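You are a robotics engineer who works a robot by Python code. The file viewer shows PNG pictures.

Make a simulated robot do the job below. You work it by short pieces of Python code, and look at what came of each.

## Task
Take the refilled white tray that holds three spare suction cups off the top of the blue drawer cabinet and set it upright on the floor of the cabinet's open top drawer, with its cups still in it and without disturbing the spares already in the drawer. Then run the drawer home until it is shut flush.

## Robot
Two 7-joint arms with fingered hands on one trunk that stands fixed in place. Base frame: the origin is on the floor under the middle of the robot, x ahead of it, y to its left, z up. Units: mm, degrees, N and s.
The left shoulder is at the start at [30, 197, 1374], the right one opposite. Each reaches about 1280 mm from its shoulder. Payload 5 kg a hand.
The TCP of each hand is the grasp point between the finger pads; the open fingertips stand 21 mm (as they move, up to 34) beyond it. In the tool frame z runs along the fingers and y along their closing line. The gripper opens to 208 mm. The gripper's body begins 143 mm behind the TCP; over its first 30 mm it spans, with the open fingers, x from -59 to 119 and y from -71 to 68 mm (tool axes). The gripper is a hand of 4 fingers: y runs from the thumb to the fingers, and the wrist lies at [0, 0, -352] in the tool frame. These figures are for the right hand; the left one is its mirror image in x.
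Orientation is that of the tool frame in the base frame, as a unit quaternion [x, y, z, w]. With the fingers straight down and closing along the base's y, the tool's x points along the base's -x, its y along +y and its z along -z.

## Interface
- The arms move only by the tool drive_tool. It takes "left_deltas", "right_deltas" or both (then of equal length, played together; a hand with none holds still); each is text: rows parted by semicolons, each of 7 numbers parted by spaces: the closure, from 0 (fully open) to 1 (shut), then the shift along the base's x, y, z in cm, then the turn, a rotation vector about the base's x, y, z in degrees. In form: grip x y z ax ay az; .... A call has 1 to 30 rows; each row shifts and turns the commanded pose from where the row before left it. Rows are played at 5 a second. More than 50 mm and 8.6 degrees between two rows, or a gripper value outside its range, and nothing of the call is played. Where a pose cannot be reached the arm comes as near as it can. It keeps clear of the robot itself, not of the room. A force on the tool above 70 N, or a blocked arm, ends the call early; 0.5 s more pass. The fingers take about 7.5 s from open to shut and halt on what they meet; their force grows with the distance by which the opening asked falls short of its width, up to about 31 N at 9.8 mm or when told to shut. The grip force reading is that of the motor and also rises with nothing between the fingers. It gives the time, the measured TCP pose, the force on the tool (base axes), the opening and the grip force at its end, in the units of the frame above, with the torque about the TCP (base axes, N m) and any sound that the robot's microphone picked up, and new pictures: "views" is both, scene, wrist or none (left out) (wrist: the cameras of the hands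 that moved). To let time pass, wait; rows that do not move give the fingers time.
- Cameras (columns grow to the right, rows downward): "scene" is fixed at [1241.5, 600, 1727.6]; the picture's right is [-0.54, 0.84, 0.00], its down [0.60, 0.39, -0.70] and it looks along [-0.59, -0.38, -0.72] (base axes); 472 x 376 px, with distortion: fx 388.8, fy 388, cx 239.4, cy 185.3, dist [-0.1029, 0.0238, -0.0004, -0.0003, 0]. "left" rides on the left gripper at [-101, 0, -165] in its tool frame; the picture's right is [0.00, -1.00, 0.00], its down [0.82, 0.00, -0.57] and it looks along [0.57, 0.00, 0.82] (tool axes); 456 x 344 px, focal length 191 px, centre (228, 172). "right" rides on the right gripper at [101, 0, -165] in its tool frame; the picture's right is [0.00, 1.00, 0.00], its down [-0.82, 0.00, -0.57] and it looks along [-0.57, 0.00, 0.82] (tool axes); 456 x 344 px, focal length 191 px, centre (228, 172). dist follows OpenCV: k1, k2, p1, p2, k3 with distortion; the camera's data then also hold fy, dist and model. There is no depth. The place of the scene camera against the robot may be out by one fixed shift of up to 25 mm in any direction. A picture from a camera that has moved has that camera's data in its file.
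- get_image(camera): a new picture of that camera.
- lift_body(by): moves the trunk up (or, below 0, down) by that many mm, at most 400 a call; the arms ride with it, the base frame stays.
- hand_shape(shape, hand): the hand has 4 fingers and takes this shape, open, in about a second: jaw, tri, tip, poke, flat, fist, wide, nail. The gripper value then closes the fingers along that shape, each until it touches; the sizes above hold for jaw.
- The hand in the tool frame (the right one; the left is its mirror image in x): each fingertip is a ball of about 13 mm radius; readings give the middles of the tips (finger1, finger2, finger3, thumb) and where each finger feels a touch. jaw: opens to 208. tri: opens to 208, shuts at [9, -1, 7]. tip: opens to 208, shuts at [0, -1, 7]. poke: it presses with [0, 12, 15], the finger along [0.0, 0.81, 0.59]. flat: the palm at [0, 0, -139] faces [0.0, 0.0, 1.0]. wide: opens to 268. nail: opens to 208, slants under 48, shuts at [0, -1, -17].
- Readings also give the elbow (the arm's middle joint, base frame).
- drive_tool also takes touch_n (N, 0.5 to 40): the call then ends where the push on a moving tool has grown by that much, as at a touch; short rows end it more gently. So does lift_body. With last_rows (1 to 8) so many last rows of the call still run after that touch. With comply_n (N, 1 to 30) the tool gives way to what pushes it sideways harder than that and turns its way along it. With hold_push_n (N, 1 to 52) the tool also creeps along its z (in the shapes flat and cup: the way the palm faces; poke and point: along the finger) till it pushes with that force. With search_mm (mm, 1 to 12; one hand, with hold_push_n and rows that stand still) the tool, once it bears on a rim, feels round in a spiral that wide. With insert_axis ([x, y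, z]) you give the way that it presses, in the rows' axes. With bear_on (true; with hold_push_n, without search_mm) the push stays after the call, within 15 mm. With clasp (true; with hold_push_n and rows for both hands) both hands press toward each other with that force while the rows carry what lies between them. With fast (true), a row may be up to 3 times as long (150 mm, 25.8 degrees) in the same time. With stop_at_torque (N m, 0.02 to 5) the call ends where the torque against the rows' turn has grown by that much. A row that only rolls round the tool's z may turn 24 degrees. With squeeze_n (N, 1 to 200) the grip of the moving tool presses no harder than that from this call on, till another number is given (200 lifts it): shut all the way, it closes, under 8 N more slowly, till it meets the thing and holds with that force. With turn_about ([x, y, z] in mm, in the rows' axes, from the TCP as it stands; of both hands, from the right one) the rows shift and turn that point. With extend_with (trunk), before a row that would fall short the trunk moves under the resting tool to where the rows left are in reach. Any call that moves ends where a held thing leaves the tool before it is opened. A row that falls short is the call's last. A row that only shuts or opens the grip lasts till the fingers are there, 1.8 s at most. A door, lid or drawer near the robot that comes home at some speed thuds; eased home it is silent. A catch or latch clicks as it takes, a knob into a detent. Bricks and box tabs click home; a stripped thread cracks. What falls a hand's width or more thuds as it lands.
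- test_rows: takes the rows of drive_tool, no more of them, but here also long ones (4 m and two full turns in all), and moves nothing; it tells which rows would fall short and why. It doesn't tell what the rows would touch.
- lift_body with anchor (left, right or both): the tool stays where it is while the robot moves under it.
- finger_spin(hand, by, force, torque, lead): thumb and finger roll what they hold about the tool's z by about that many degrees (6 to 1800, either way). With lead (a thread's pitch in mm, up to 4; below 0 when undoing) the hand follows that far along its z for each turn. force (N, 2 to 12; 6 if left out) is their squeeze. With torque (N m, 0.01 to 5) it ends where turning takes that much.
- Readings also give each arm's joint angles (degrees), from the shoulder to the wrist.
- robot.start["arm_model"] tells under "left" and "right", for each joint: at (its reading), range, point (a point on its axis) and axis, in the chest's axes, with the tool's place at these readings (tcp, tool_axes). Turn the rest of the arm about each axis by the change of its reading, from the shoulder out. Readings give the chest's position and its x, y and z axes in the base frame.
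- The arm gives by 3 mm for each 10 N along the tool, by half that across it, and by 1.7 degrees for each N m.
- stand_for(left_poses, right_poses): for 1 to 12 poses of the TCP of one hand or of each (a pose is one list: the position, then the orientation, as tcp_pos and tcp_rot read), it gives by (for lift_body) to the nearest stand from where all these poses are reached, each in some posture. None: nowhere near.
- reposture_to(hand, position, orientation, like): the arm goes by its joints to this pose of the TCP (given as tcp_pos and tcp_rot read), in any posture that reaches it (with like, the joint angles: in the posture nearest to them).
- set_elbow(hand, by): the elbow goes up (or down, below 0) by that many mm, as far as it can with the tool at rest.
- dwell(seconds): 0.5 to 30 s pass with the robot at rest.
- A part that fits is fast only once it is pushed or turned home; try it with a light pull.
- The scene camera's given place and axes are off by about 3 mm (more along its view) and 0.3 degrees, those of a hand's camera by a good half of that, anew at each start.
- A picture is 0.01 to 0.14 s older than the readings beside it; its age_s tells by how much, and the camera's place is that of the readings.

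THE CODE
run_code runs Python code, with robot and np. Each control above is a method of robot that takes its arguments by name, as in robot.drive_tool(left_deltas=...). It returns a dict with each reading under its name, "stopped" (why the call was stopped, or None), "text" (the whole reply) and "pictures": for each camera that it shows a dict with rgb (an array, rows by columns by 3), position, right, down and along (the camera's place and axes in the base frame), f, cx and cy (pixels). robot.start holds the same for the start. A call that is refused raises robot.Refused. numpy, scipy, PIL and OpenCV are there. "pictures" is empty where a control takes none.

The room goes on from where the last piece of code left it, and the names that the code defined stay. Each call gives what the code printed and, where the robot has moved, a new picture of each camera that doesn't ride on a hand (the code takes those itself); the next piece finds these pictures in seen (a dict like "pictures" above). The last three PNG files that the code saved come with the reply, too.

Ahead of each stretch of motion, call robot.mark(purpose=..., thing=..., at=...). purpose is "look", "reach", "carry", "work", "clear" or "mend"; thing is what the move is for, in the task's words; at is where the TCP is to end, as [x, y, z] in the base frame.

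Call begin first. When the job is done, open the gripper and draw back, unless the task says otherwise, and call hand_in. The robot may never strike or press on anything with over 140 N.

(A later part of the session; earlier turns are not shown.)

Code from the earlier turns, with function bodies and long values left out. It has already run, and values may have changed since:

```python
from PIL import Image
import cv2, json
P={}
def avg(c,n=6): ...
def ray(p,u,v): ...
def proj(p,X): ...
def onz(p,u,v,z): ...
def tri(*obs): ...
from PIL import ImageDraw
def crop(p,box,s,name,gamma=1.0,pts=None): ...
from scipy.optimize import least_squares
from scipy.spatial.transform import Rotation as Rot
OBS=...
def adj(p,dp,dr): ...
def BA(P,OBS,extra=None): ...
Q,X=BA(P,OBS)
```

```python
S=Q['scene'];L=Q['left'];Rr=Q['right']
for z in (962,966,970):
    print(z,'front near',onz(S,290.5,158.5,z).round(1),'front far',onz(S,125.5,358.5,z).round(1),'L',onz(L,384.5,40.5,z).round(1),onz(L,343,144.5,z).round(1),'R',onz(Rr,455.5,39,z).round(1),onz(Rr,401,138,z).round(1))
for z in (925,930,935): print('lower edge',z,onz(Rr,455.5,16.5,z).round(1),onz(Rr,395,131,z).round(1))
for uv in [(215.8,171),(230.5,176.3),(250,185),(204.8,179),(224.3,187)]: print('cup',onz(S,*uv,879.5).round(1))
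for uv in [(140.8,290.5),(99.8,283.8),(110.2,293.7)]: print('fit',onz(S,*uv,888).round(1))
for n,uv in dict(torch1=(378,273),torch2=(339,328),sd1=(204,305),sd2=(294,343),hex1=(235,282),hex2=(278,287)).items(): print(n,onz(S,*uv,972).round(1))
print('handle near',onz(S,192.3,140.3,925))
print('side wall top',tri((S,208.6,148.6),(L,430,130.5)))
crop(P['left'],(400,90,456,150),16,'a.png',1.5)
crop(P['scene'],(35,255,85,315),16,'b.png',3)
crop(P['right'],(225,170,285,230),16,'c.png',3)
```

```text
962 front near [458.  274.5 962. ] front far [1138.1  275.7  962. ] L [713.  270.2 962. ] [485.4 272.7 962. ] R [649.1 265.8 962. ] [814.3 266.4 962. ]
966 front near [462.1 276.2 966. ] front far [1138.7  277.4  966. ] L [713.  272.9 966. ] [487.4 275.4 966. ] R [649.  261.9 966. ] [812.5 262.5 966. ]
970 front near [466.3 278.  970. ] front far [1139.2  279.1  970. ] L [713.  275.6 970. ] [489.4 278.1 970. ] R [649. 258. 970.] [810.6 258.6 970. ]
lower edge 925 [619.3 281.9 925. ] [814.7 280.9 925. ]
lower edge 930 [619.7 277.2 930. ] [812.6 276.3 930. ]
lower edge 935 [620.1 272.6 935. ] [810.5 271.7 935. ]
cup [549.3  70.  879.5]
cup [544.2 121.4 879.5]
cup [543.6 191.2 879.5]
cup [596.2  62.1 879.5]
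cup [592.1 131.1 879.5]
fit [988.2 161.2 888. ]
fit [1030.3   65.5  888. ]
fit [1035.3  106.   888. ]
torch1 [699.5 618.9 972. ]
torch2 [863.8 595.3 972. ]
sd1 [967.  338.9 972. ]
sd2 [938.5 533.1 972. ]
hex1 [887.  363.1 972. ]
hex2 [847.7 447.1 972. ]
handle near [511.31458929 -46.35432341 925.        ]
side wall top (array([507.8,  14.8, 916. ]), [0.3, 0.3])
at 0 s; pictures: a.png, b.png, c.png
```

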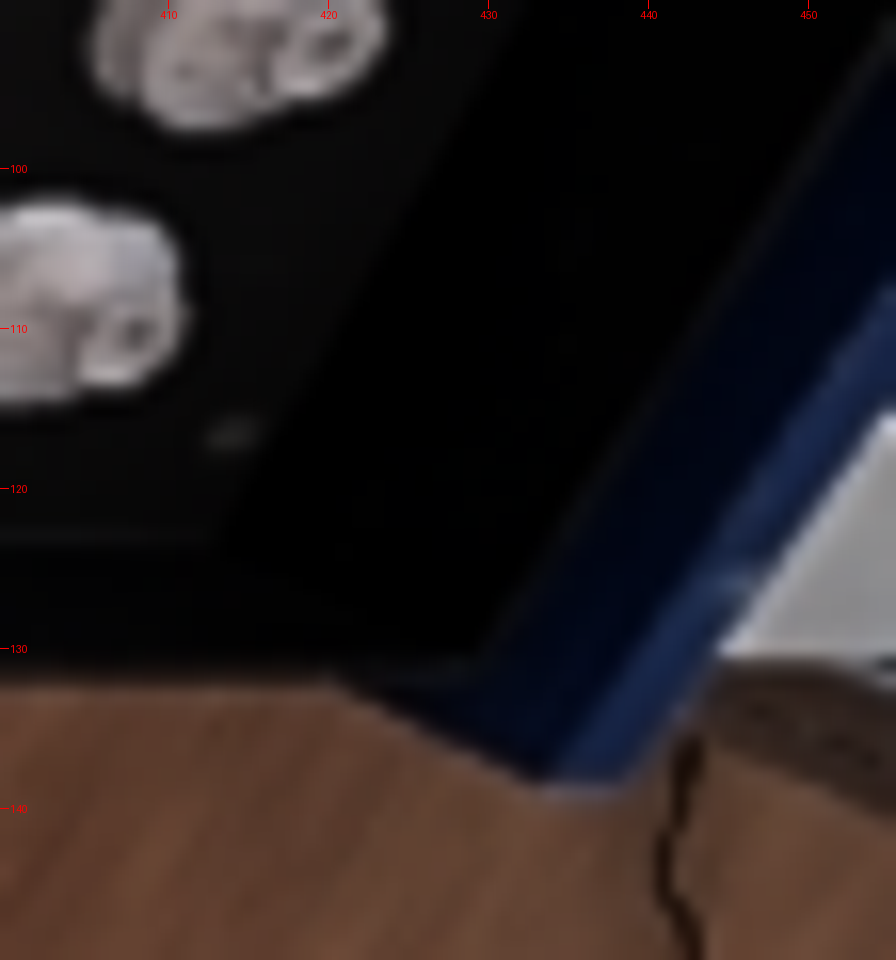

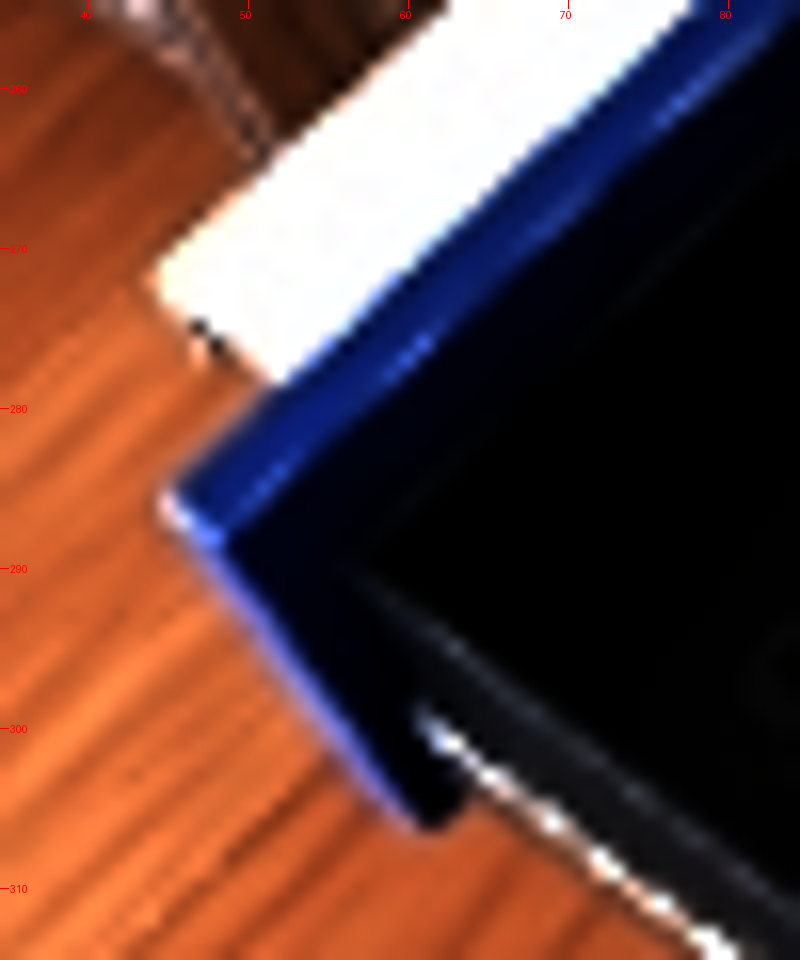

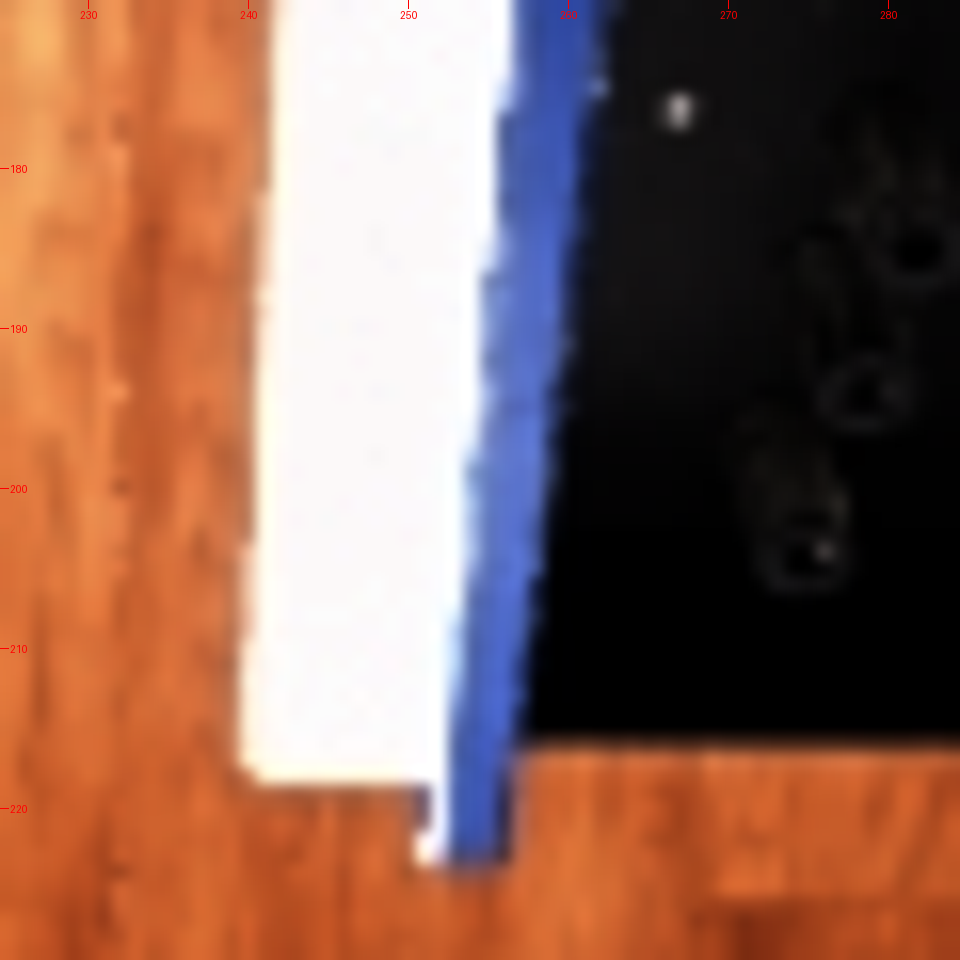

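```python
st=dict(robot.start)
def ease(n):
    t=np.linspace(0,1,n+1); return (1-np.cos(np.pi*t))/2
def rows(pts,grip,rots=None):
    pts=np.array(pts,float); d=np.diff(pts,axis=0)/10; n=len(d)
    g=np.broadcast_to(grip,(n,)); r=np.zeros((n,3)) if rots is None else rots
    return '; '.join(' '.join(f'{v:.3f}' for v in [g[i],*d[i],*r[i]]) for i in range(n))
def bez(ctrl,n,prof=None):
    from math import comb
    c=np.array(ctrl,float);k=len(c)-1;t=np.linspace(0,1,400)[:,None]
    B=sum(comb(k,i)*t**i*(1-t)**(k-i)*c[i] for i in range(k+1))
    s=np.r_[0,np.cumsum(np.linalg.norm(np.diff(B,axis=0),axis=1))]
    e=(ease(n) if prof is None else prof)*s[-1]
    return np.c_[[np.interp(e,s,B[:,j]) for j in range(3)]].T
def show(r,h):
    st.update(r)
    print('t',r['t'],'stopped',r['stopped'])
    for k in r:
        if (k.startswith(h) or not(k.startswith('left') or k.startswith('right'))) and k not in('text','pictures','t','stopped','chest axes'): print(' ',k,r[k])
R0=np.array(st['right_tcp_pos']);L0=np.array(st['left_tcp_pos'])
RS=np.array([800,-125,945.])
n=16
rr=rows(bez([R0,RS],n),1.0,np.outer(np.diff(ease(n)),[55,0,0]))
print(robot.test_rows(right_deltas=rr+'; 1 0 4 -3.5 0 0 0; 1 0 10 0 0 0 0; 1 0 10 0 0 0 0; 1 0 11 0 0 0 0')['text'])
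print(robot.test_rows(left_deltas=rows([L0,[592,416,1080],[592,416,1000],[592,416,1050],[825,137,1050],[825,137,885],[825,137,1100]],0.4))['text'])
```

```text
every row is in reach
right fingertips at the last pose, as now bent (base frame): [[762.0, 298.0, 1001.0], [799.0, 298.0, 1001.0], [836.0, 298.0, 1001.0], [799.0, 161.0, 810.0]]
every row is in reach
left fingertips at the last pose, as now bent (base frame): [[861.0, 253.0, 1094.0], [824.0, 253.0, 1094.0], [787.0, 253.0, 1094.0], [824.0, 16.0, 1096.0]]
at 0 s; pictures: scene
```

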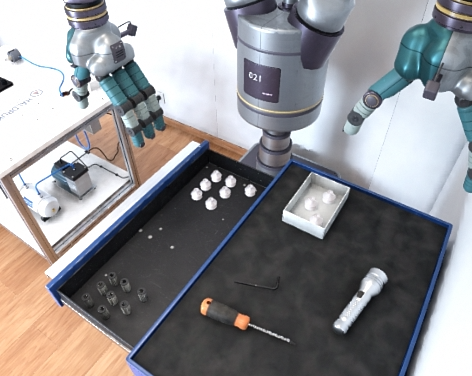

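```python
robot.mark(purpose='reach',thing="the cabinet's open top drawer (its front)",at=RS.tolist())
r=robot.drive_tool(right_deltas=rr); show(r,'right')
LH=np.array([592,416,1075.])
robot.mark(purpose='reach',thing='white tray with three spare suction cups',at=[592,416,1000])
r=robot.drive_tool(left_deltas=rows(bez([L0,[592,416,1190],LH],14),0.30)); show(r,'left'); show(r,'right')
P['left1']=avg('left',4);P['right1']=avg('right',4)
tr=[X[k] for k in('t_nr','t_nl','t_fl','t_fr','b_fl','b_fr')]
crop(P['left1'],(0,0,456,344),3,'a.png',pts=tr)
crop(P['right1'],(0,0,456,344),3,'b.png',pts=[X[k] for k in X])
```

```text
t 3.8 stopped None
  right_tcp_pos [800.9, -126.0, 944.9]
  right_tcp_rot [0.0, 0.888, 0.461, -0.001]
  right_ft_force [0.3, 0.6, 0.2]
  right_ft_torque [-0.06, 0.0, -0.01]
  right_grip_width 105.0
  right_grip_force 0.0
  right_shape jaw
  right_fingertips [[36.2, 61.0, 7.4], [-0.9, 61.1, 8.1], [-36.8, 60.8, 7.6], [0.3, -72.3, 5.3]]
  right_joint angles [37.8, 74.2, 36.2, 64.0, -3.1, 60.0, -110.1]
  right_elbow [418.2, -481.7, 1374.1]
  right joints allow a turn about the tool's z of [310.0, -80.0]
  trunk travel left (down, up) [-226.0, 264.0]
  chest position [5.8, 1.2, 1371.5]
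t 8.1 stopped None
  left_tcp_pos [590.1, 415.1, 1075.5]
  left_tcp_rot [0.0, 1.0, -0.001, -0.001]
  left_ft_force [0.4, -0.7, 0.3]
  left_ft_torque [0.02, -0.02, 0.01]
  left_grip_width 144.1
  left_grip_force 0.0
  left_shape jaw
  left_fingertips [[-36.8, 85.9, 9.1], [0.0, 84.6, 9.0], [37.4, 85.2, 8.5], [0.2, -88.2, 5.9]]
  left_joint angles [3.8, 26.4, -18.2, 109.9, -17.2, 39.1, 83.1]
  left_elbow [277.4, 366.2, 1750.0]
  left joints allow a turn about the tool's z of [290.0, -150.0]
  trunk travel left (down, up) [-226.0, 264.0]
  chest position [6.2, 0.3, 1372.1]
t 8.1 stopped None
  right_tcp_pos [801.4, -126.3, 943.4]
  right_tcp_rot [0.001, 0.888, 0.46, 0.0]
  right_ft_force [0.4, 0.1, 0.0]
  right_ft_torque [0.02, 0.01, -0.01]
  right_grip_width 0.1
  right_grip_force 2.8
  right_shape jaw
  right_fingertips [[37.3, 8.8, 8.0], [0.4, 10.3, 9.6], [-37.1, 8.5, 7.8], [-0.1, -14.1, 5.3]]
  right_joint angles [37.8, 74.3, 36.2, 63.9, -3.2, 60.0, -110.1]
  right_elbow [417.4, -482.6, 1372.5]
  trunk travel left (down, up) [-226.0, 264.0]
  chest position [6.2, 0.3, 1372.1]
at 8 s; pictures: scene, a.png, b.png
```

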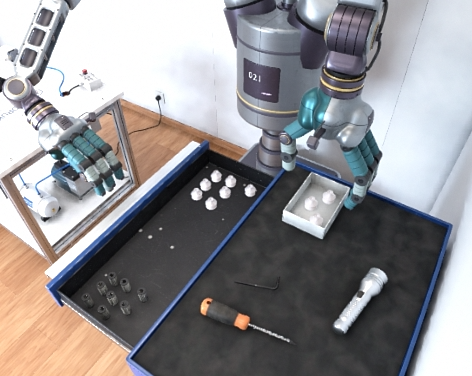

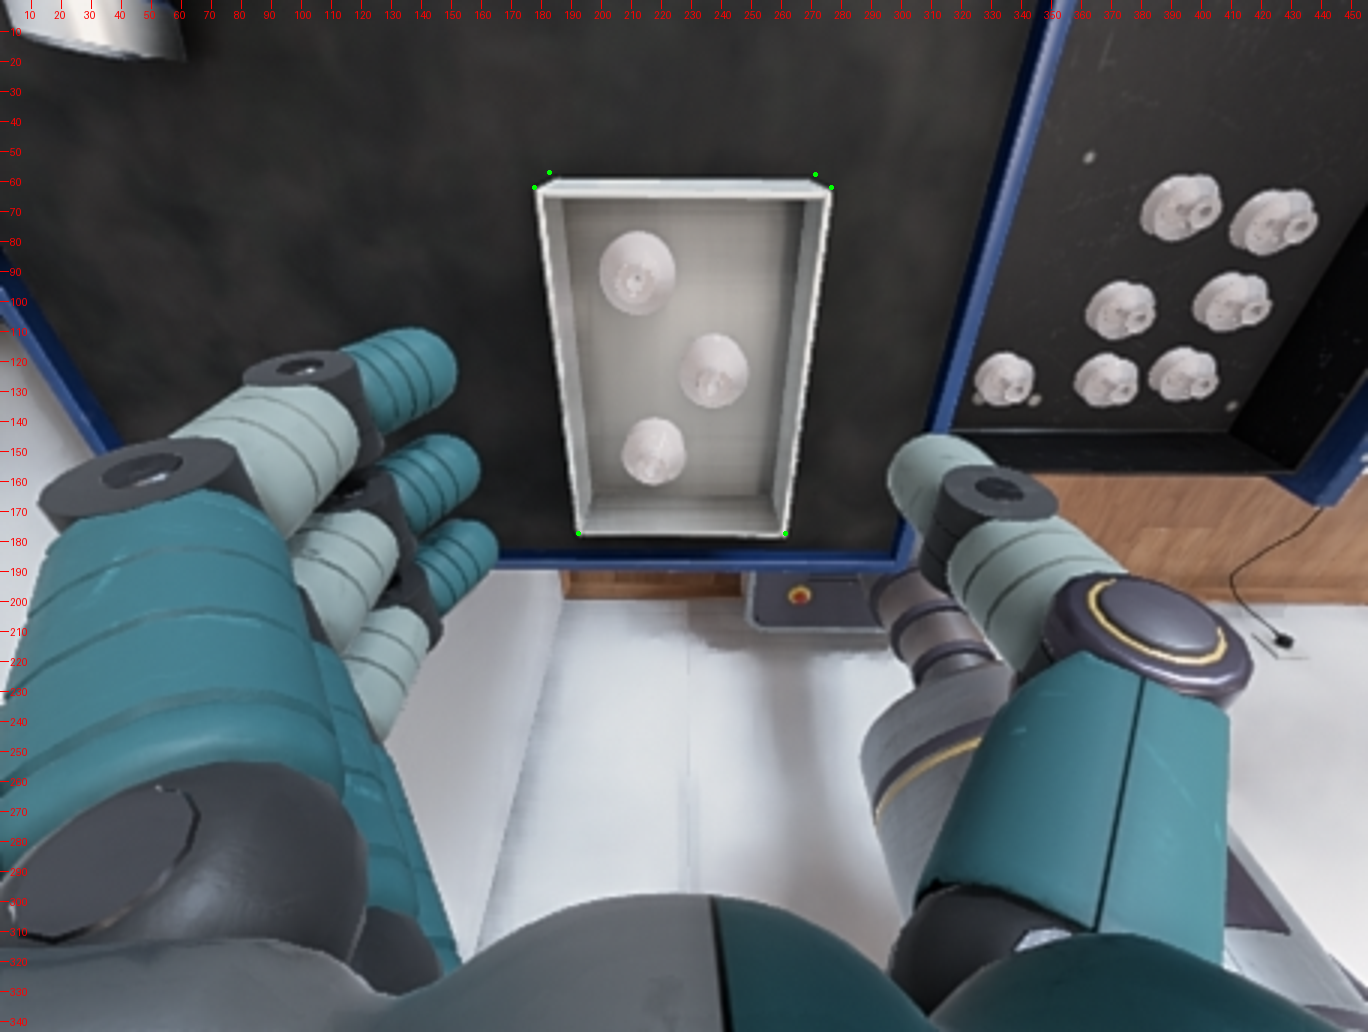

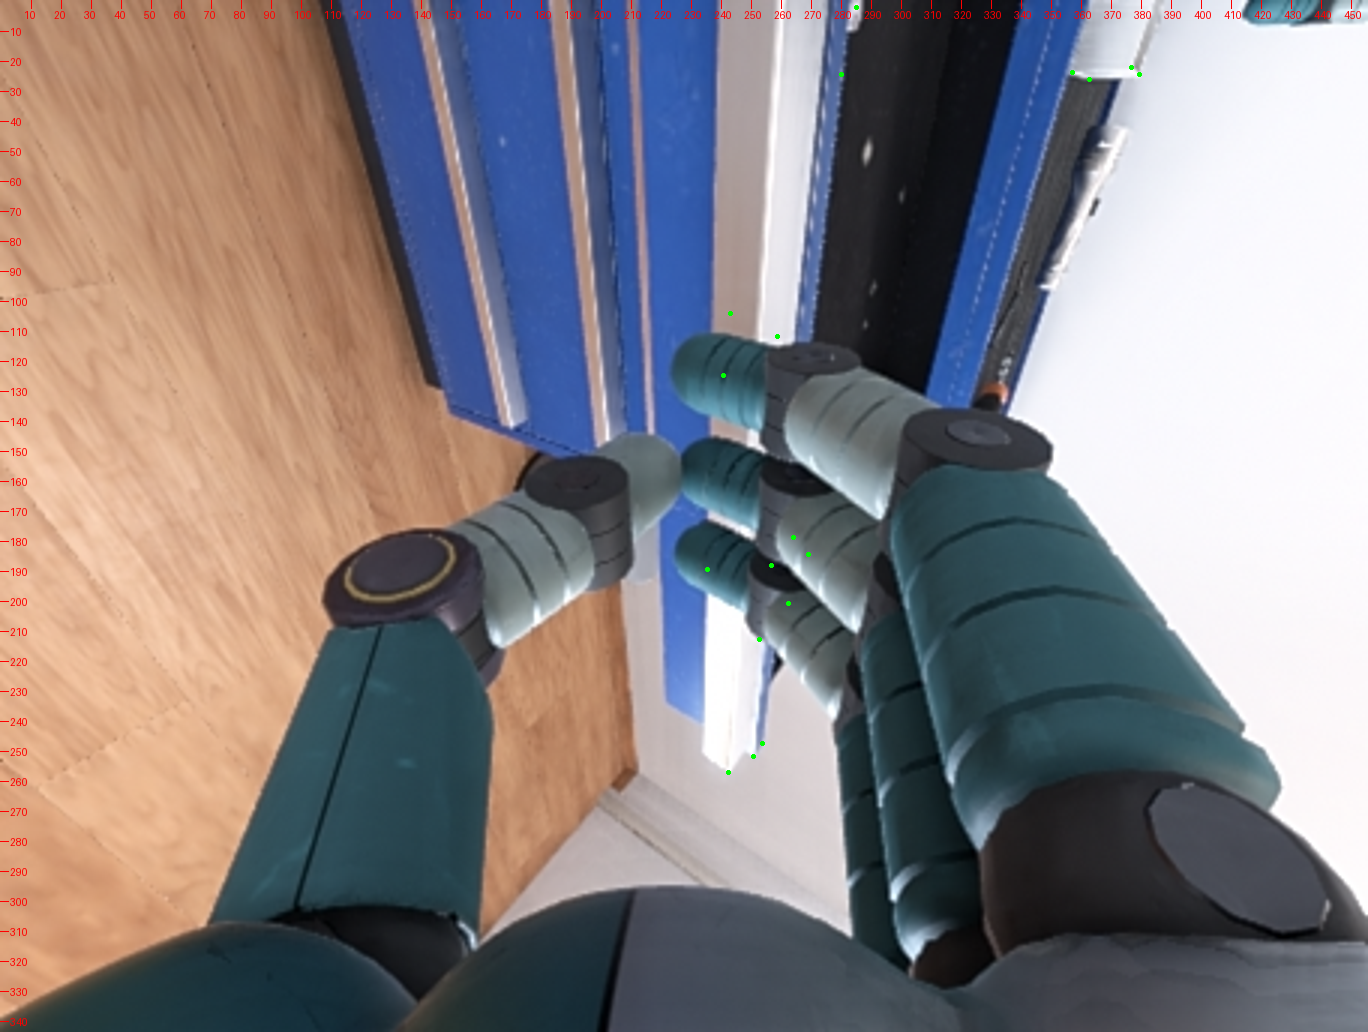

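```python
for k,uv in dict(t_fl=(178,63),t_fr=(277,63),t_nl=(191.7,178),t_nr=(261.5,178.3),b_fl=(184,59),b_fr=(270,59.3),d1=(362.6,52),d6=(410,135),d7=(344.2,133)).items(): OBS[k]['left1']=uv
OBS['h_f']['right1']=(242.3,256.3)
Q,X=BA(P,OBS)
for n in X: print(n,X[n].round(1))
R1=Q['right1'];L1=Q['left1']
def ony(p,u,v,y):
    o,d=ray(p,u,v); return o+d*(y-o[1])/d[1]
print('handle lip',[ony(R1,u+.5,v+.5,X['h_f'][1]).round(1) for u,v in[(238,50),(255.5,50),(237,100),(252,100),(233.5,249)]])
print('front bottom',ony(R1,215,50,-13).round(1))
print('cab edge',onz(L1,356.5,.5,967).round(1),onz(L1,316.5,140.5,967).round(1))
```

```text
cost 11.816129405380384 n 175
[[ 4.200e-01  4.000e+00 -1.403e+01 -1.200e-01  2.000e-02  1.000e-01]
 [ 7.400e-01 -2.700e-01 -4.700e-01  4.000e-02 -8.000e-02  6.000e-02]
 [-1.580e+00 -9.000e-02  9.900e-01  1.000e-02  6.000e-02 -2.000e-02]
 [ 5.500e-01  2.700e-01 -1.500e-01  8.000e-02 -1.400e-01  9.000e-02]
 [-5.000e-02  3.000e-02 -1.100e-01 -0.000e+00  1.000e-02  1.000e-02]]
d1 [676.  181.3 851.8]
d2 [799.   53.5 851.5]
d3 [836.9  47.8 851.6]
d4 [830.3 120.7 851.5]
d5 [991.6  33.2 851.5]
d6 [522.4  13.7 851.5]
d7 [525.8 159.7 851.5]
c1 [645.   64.6 880.3]
c2 [651.2 122.6 880.8]
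t_nr [ 512.2  360.8 1000.1]
t_nl [ 512.   470.7 1000.2]
t_fl [ 670.7  470.1 1000. ]
t_fr [ 671.3  360.5 1000.1]
b_fl [671.9 470.6 961.8]
b_fr [672.2 361.  961.9]
f1 [994.8  70.3 888.9]
f2 [990.5 108.3 889.2]
f3 [1071.4   60.   888.8]
f4 [1072.   115.7  888.5]
f5 [1035.8  150.4  888.3]
fr_no [486.9 -12.5 928.4]
fr_ni [4.869e+02 6.000e-01 9.282e+02]
fr_fo [1116.3  -13.1  928.2]
fr_fi [1.1153e+03 5.0000e-01 9.2830e+02]
h_f [1092.8  -48.7  925.7]
cab_nb [461.6 734.3 966.9]
handle lip [array([710.9, -48.7, 903.4]), array([710.5, -48.7, 925.3]), array([764.5, -48.7, 903.5]), array([761.5, -48.7, 925. ]), array([1086.1,  -48.7,  902.5])]
front bottom [712.6 -13.  841.7]
cab edge [728.4 276.7 967. ] [563.2 275.4 967. ]
at 8 s; pictures: none, as the robot has not moved
```

```python
p0=np.array(st['left_tcp_pos'])
r=robot.drive_tool(left_deltas=rows(bez([p0,[591,415.8,989.5]],8),0.36)); show(r,'left')
if r['stopped'] is None and abs(r['left_ft_force'][2])<4:
    r=robot.drive_tool(left_deltas='1 0 0 0 0 0 0; 1 0 0 0 0 0 0',squeeze_n=15); show(r,'left')
P['left2']=avg('left',2)
crop(P['left2'],(0,0,456,344),3,'a.png')
crop(avg('scene',3),(250,110,400,260),7,'b.png')
```

```text
t 10.1 stopped None
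  left_tcp_pos [592.2, 416.8, 992.1]
  left_tcp_rot [0.0, 1.0, 0.0, -0.002]
  left_ft_force [-0.6, -0.8, 0.1]
  left_ft_torque [-0.02, 0.01, 0.01]
  left_grip_width 132.4
  left_grip_force 0.1
  left_shape jaw
  left_fingertips [[-36.5, 79.1, 9.7], [0.3, 78.9, 8.9], [37.7, 78.4, 9.5], [0.0, -81.9, 6.2]]
  left_joint angles [7.5, 34.2, -17.3, 109.9, -17.5, 30.8, 83.2]
  left_elbow [332.4, 377.3, 1710.8]
  left joints allow a turn about the tool's z of [290.0, -160.0]
  trunk travel left (down, up) [-226.0, 264.0]
  chest position [7.0, 0.1, 1372.5]
t 12.2 stopped None
  left_tcp_pos [592.2, 416.6, 992.2]
  left_tcp_rot [0.0, 1.0, 0.0, -0.001]
  left_ft_force [0.3, 0.2, 0.1]
  left_mean force [0.04, 0.0, -0.12]
  left_ft_torque [0.04, -0.01, 0.0]
  left_grip_width 104.5
  left_grip_force 15.0
  left_shape jaw
  left_fingertips [[-36.6, 64.1, 7.8], [-0.4, 64.1, 8.3], [36.8, 64.3, 7.6], [-0.8, -69.0, 5.8]]
  left_touch [[-37.3, 53.2, 8.1], [-0.3, 53.6, 7.7], [35.9, 53.4, 8.9], [-1.0, -56.7, 6.1]]
  left_joint angles [7.4, 34.2, -17.4, 110.0, -17.6, 30.6, 83.3]
  left_elbow [331.7, 374.0, 1709.3]
  left joints allow a turn about the tool's z of [290.0, -160.0]
  trunk travel left (down, up) [-226.0, 264.0]
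  chest position [7.0, 0.1, 1372.5]
at 12 s; pictures: scene, a.png, b.png
```

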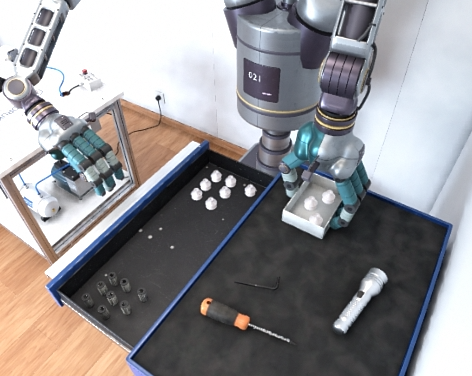

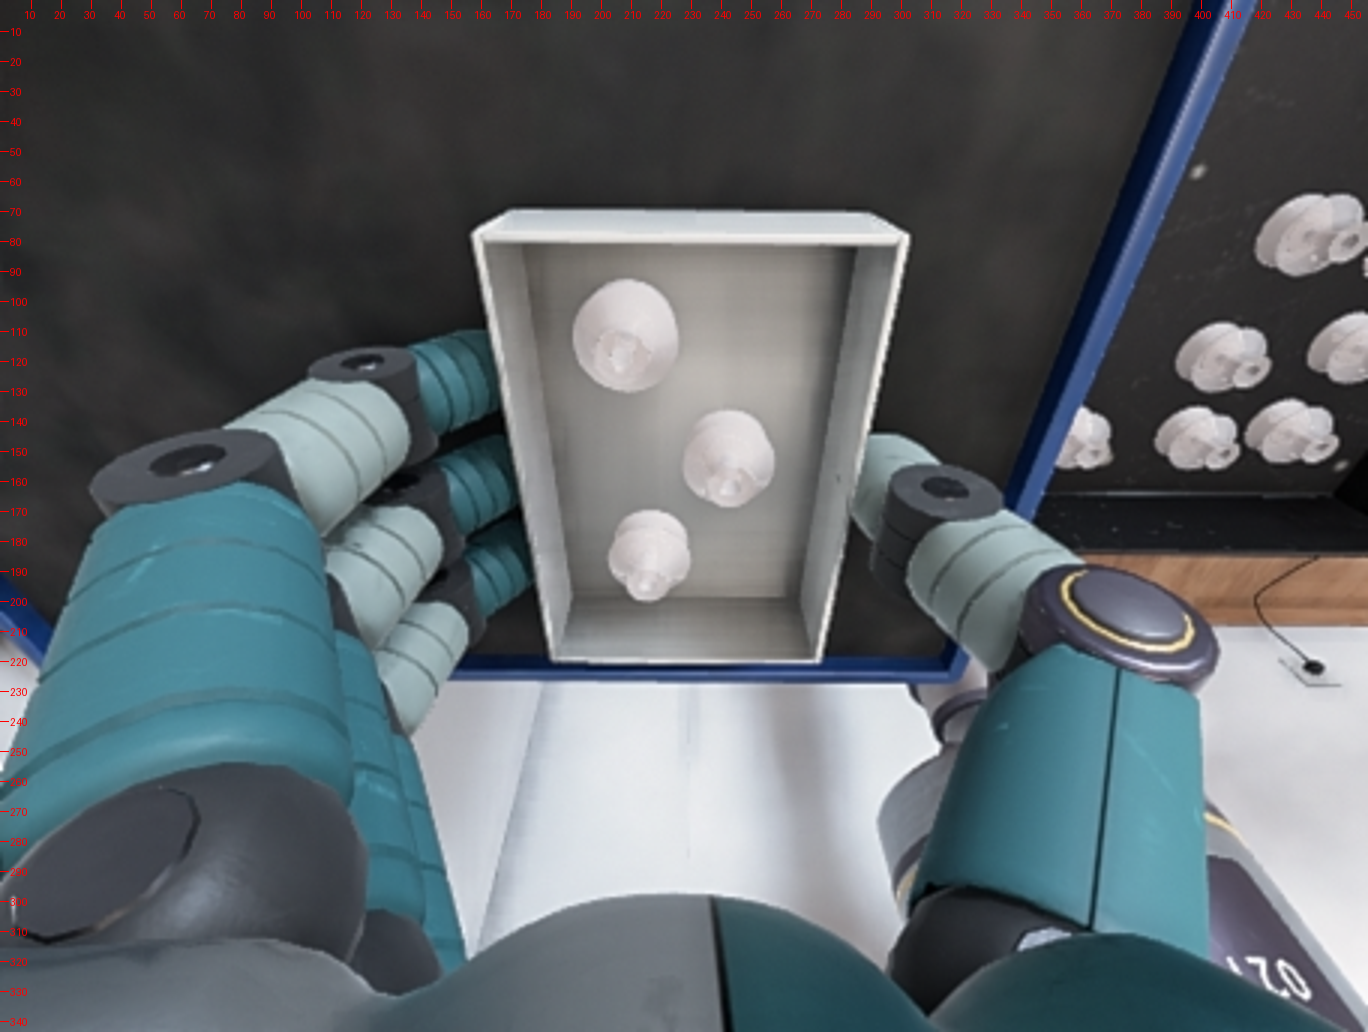

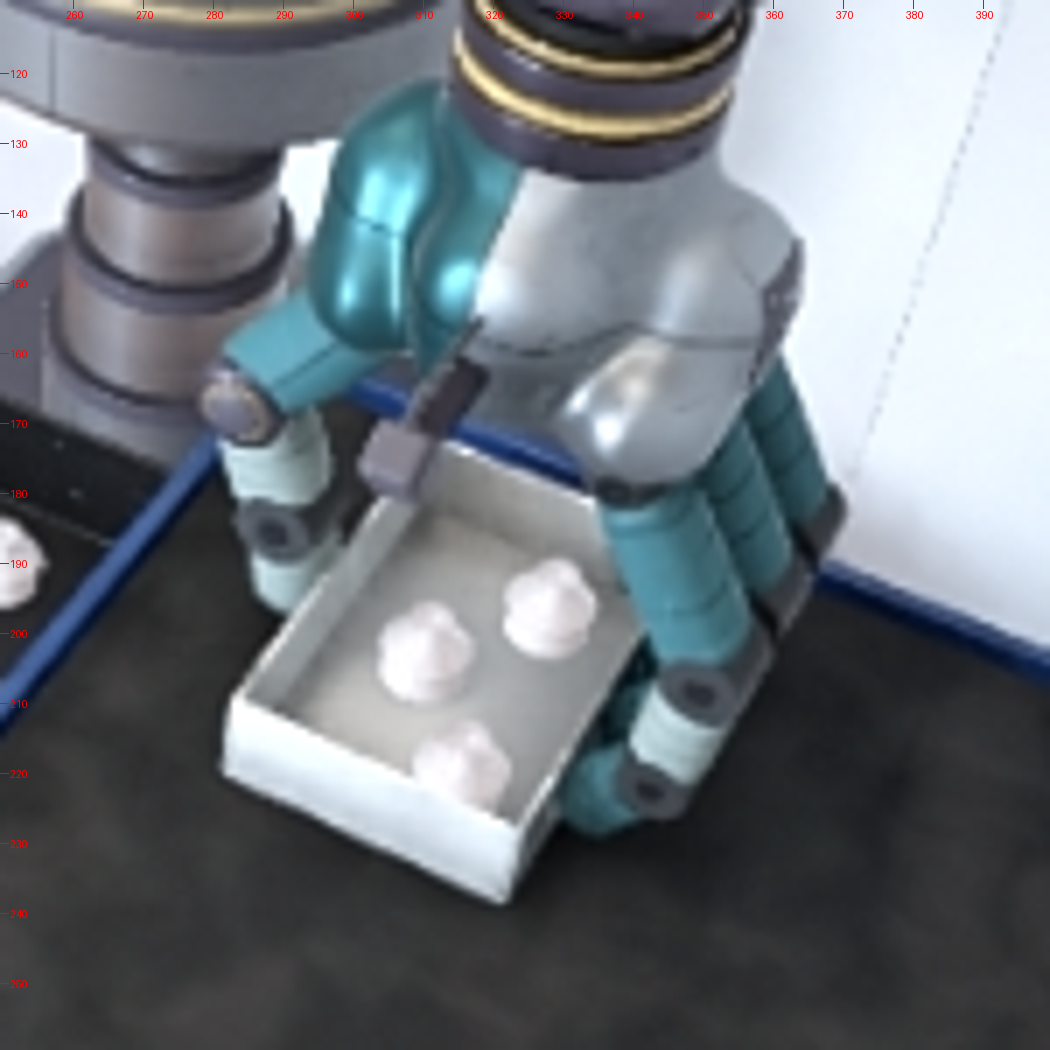

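```python
p0=np.array(st['left_tcp_pos'])
robot.mark(purpose='carry',thing='white tray with three spare suction cups',at=[825,134,882])
path=bez([p0,p0+[0,0,90],[640,360,1075],[825,134,1090],[825,134,1080],[825,134,985]],22)
print(path.round(0).tolist())
r=robot.drive_tool(left_deltas=rows(path,1)); show(r,'left')
P['left3']=avg('left',2)
tgt=[[825+a,133+b,851] for a in(-80,80) for b in(-55,55)]
crop(P['left3'],(0,0,456,344),3,'a.png',pts=tgt+[X['d%d'%i] for i in range(1,8)])
crop(avg('scene',3),(30,80,330,376),4,'b.png',pts=tgt)
crop(avg('right',2),(0,0,456,344),3,'c.png')
```

```text
[[592.0, 417.0, 992.0], [592.0, 417.0, 995.0], [592.0, 416.0, 1002.0], [594.0, 415.0, 1013.0], [597.0, 410.0, 1028.0], [606.0, 400.0, 1042.0], [619.0, 385.0, 1054.0], [635.0, 365.0, 1062.0], [653.0, 343.0, 1068.0], [673.0, 319.0, 1072.0], [693.0, 295.0, 1075.0], [714.0, 269.0, 1076.0], [735.0, 244.0, 1076.0], [756.0, 219.0, 1075.0], [775.0, 195.0, 1072.0], [793.0, 173.0, 1066.0], [809.0, 154.0, 1056.0], [820.0, 141.0, 1040.0], [824.0, 136.0, 1022.0], [825.0, 134.0, 1006.0], [825.0, 134.0, 994.0], [825.0, 134.0, 987.0], [825.0, 134.0, 985.0]]
t 17.0 stopped None
  left_tcp_pos [825.4, 132.6, 984.6]
  left_tcp_rot [0.0, 1.0, 0.0, -0.001]
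  left_ft_force [0.4, 0.0, -1.0]
  left_ft_torque [-0.06, 0.01, 0.0]
  left_grip_width 104.5
  left_grip_force 15.0
  left_shape jaw
  left_fingertips [[-36.6, 64.1, 7.8], [-0.4, 64.1, 8.3], [36.8, 64.3, 7.6], [-0.8, -69.0, 5.8]]
  left_touch [[-37.4, 53.2, 8.2], [0.3, 52.1, 7.8], [36.7, 52.9, 7.9], [-0.8, -57.5, 6.3]]
  left_joint angles [-10.9, 59.5, -13.1, 73.0, -11.4, 50.0, 101.5]
  left_elbow [458.7, 202.1, 1594.2]
  left joints allow a turn about the tool's z of [300.0, -110.0]
  trunk travel left (down, up) [-226.0, 264.0]
  chest position [6.9, -1.9, 1373.1]
at 17 s; pictures: scene, a.png, b.png, c.png
```

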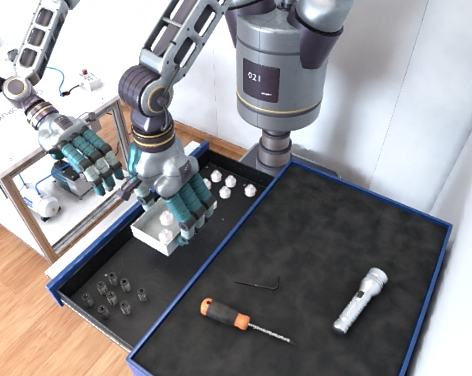

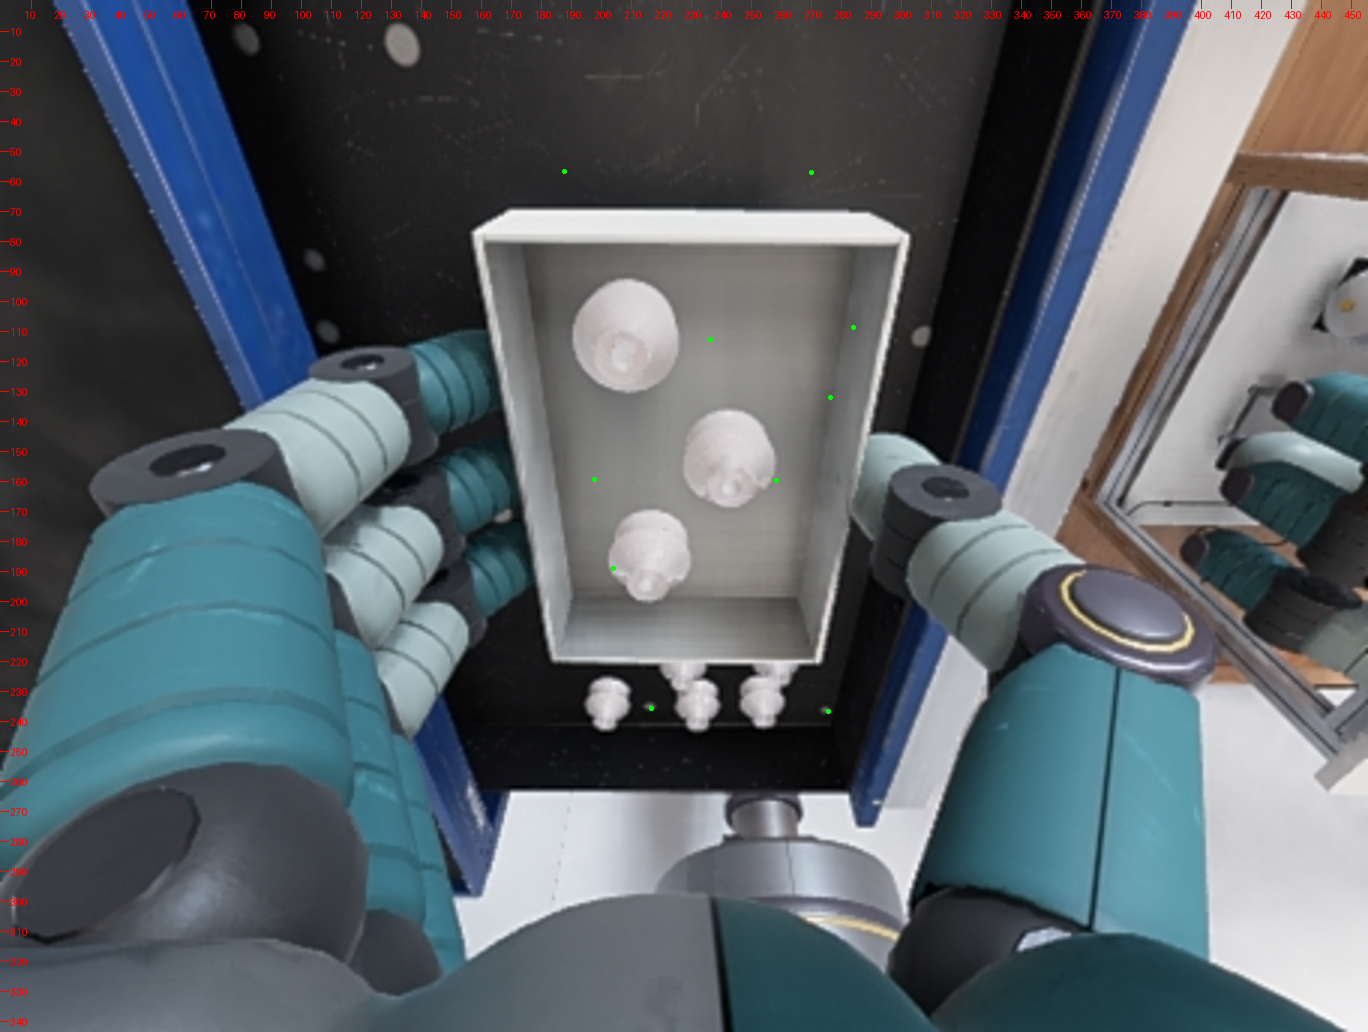

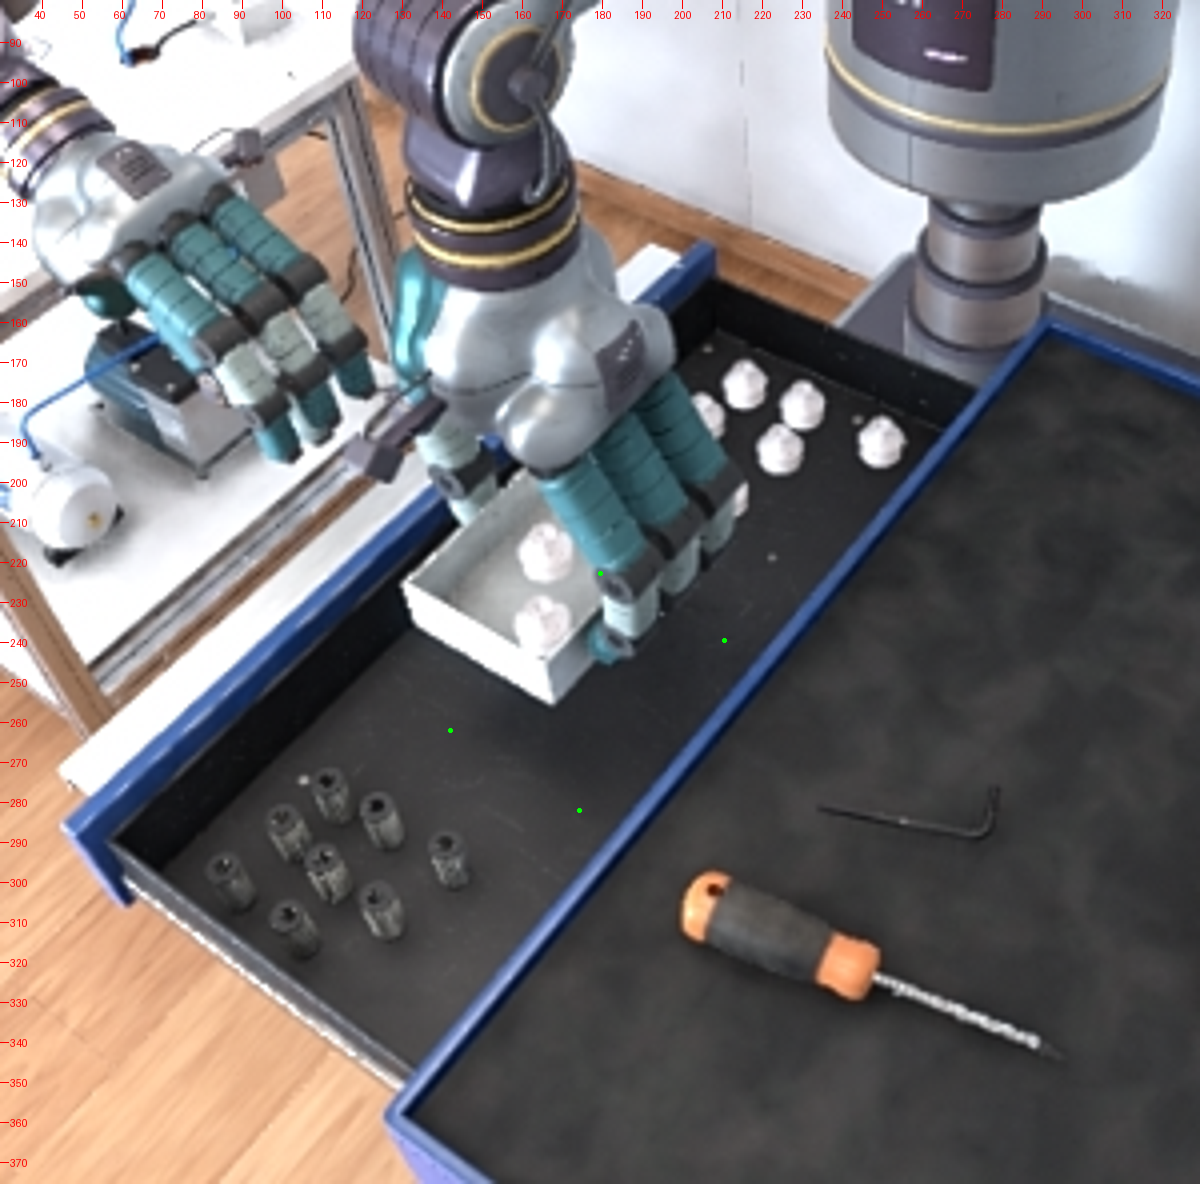

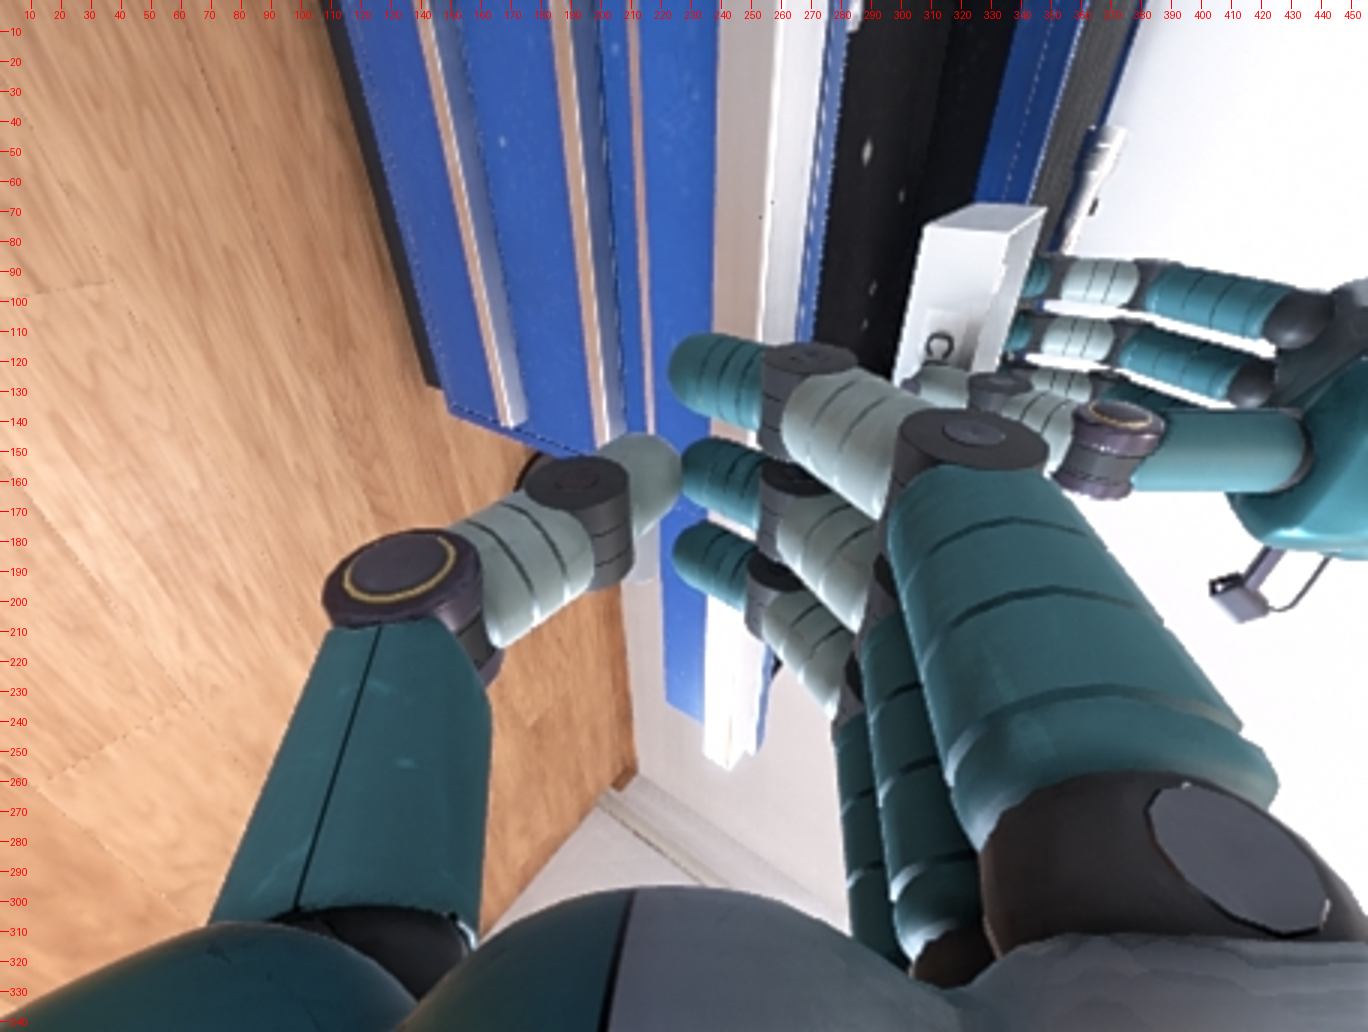

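```python
p0=np.array(st['left_tcp_pos'])
r=robot.drive_tool(left_deltas=rows(bez([p0,[825,133.5,892]],9),1)); show(r,'left')
if r['stopped'] is None and abs(r['left_ft_force'][2])<4:
    r=robot.drive_tool(left_deltas='; '.join(['1 0 0 -0.2 0 0 0']*9),touch_n=3); show(r,'left')
P['left4']=avg('left',2)
crop(P['left4'],(0,0,456,344),3,'a.png',pts=tgt+[X['d%d'%i] for i in range(1,8)])
crop(avg('scene',3),(30,80,330,376),4,'b.png',pts=tgt)
```

```text
t 19.8 stopped None
  left_tcp_pos [823.2, 134.7, 892.2]
  left_tcp_rot [0.0, 1.0, 0.0, -0.001]
  left_ft_force [-0.3, 0.0, -0.5]
  left_ft_torque [-0.01, -0.02, -0.01]
  left_grip_width 104.5
  left_grip_force 15.0
  left_shape jaw
  left_fingertips [[-36.6, 64.1, 7.8], [-0.4, 64.1, 8.3], [36.8, 64.3, 7.6], [-0.8, -69.0, 5.8]]
  left_touch [[-37.4, 52.9, 7.5], [0.2, 53.2, 8.4], [36.5, 53.8, 7.7], [-0.3, -57.5, 6.4]]
  left_joint angles [-8.1, 66.7, -12.5, 70.9, -12.2, 44.5, 101.8]
  left_elbow [485.0, 196.5, 1532.3]
  left joints allow a turn about the tool's z of [300.0, -100.0]
  trunk travel left (down, up) [-226.0, 264.0]
  chest position [7.0, -2.0, 1371.8]
t 21.4 stopped stopped in row 6 (left hand): the force on the tool changed by as much as was asked; the commanded pose now lies on the row's line, as far along as the tool got
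  left_tcp_pos [822.4, 133.3, 884.6]
  left_tcp_rot [0.0, 1.0, 0.0, -0.001]
  left_ft_force [0.0, 0.4, -1.4]
  left_ft_torque [-0.03, 0.03, -0.01]
  left_grip_width 104.5
  left_grip_force 14.6
  left_shape jaw
  left_fingertips [[-36.6, 64.1, 7.8], [-0.4, 64.1, 8.3], [36.8, 64.3, 7.6], [-0.8, -69.0, 5.8]]
  left_touch [[-36.2, 53.3, 8.5], [0.2, 52.5, 8.3], [36.5, 53.3, 7.8], [-0.6, -57.1, 5.2]]
  left_joint angles [-7.9, 67.3, -12.5, 70.7, -12.1, 44.0, 101.7]
  left_elbow [483.3, 195.4, 1527.5]
  left joints allow a turn about the tool's z of [300.0, -100.0]
  trunk travel left (down, up) [-226.0, 264.0]
  chest position [6.9, -2.1, 1371.7]
  stopped in row 6 (left hand) the force on the tool changed by as much as was asked; the commanded pose now lies on the row's line, as far along as the tool got
at 21 s; pictures: scene, a.png, b.png
```

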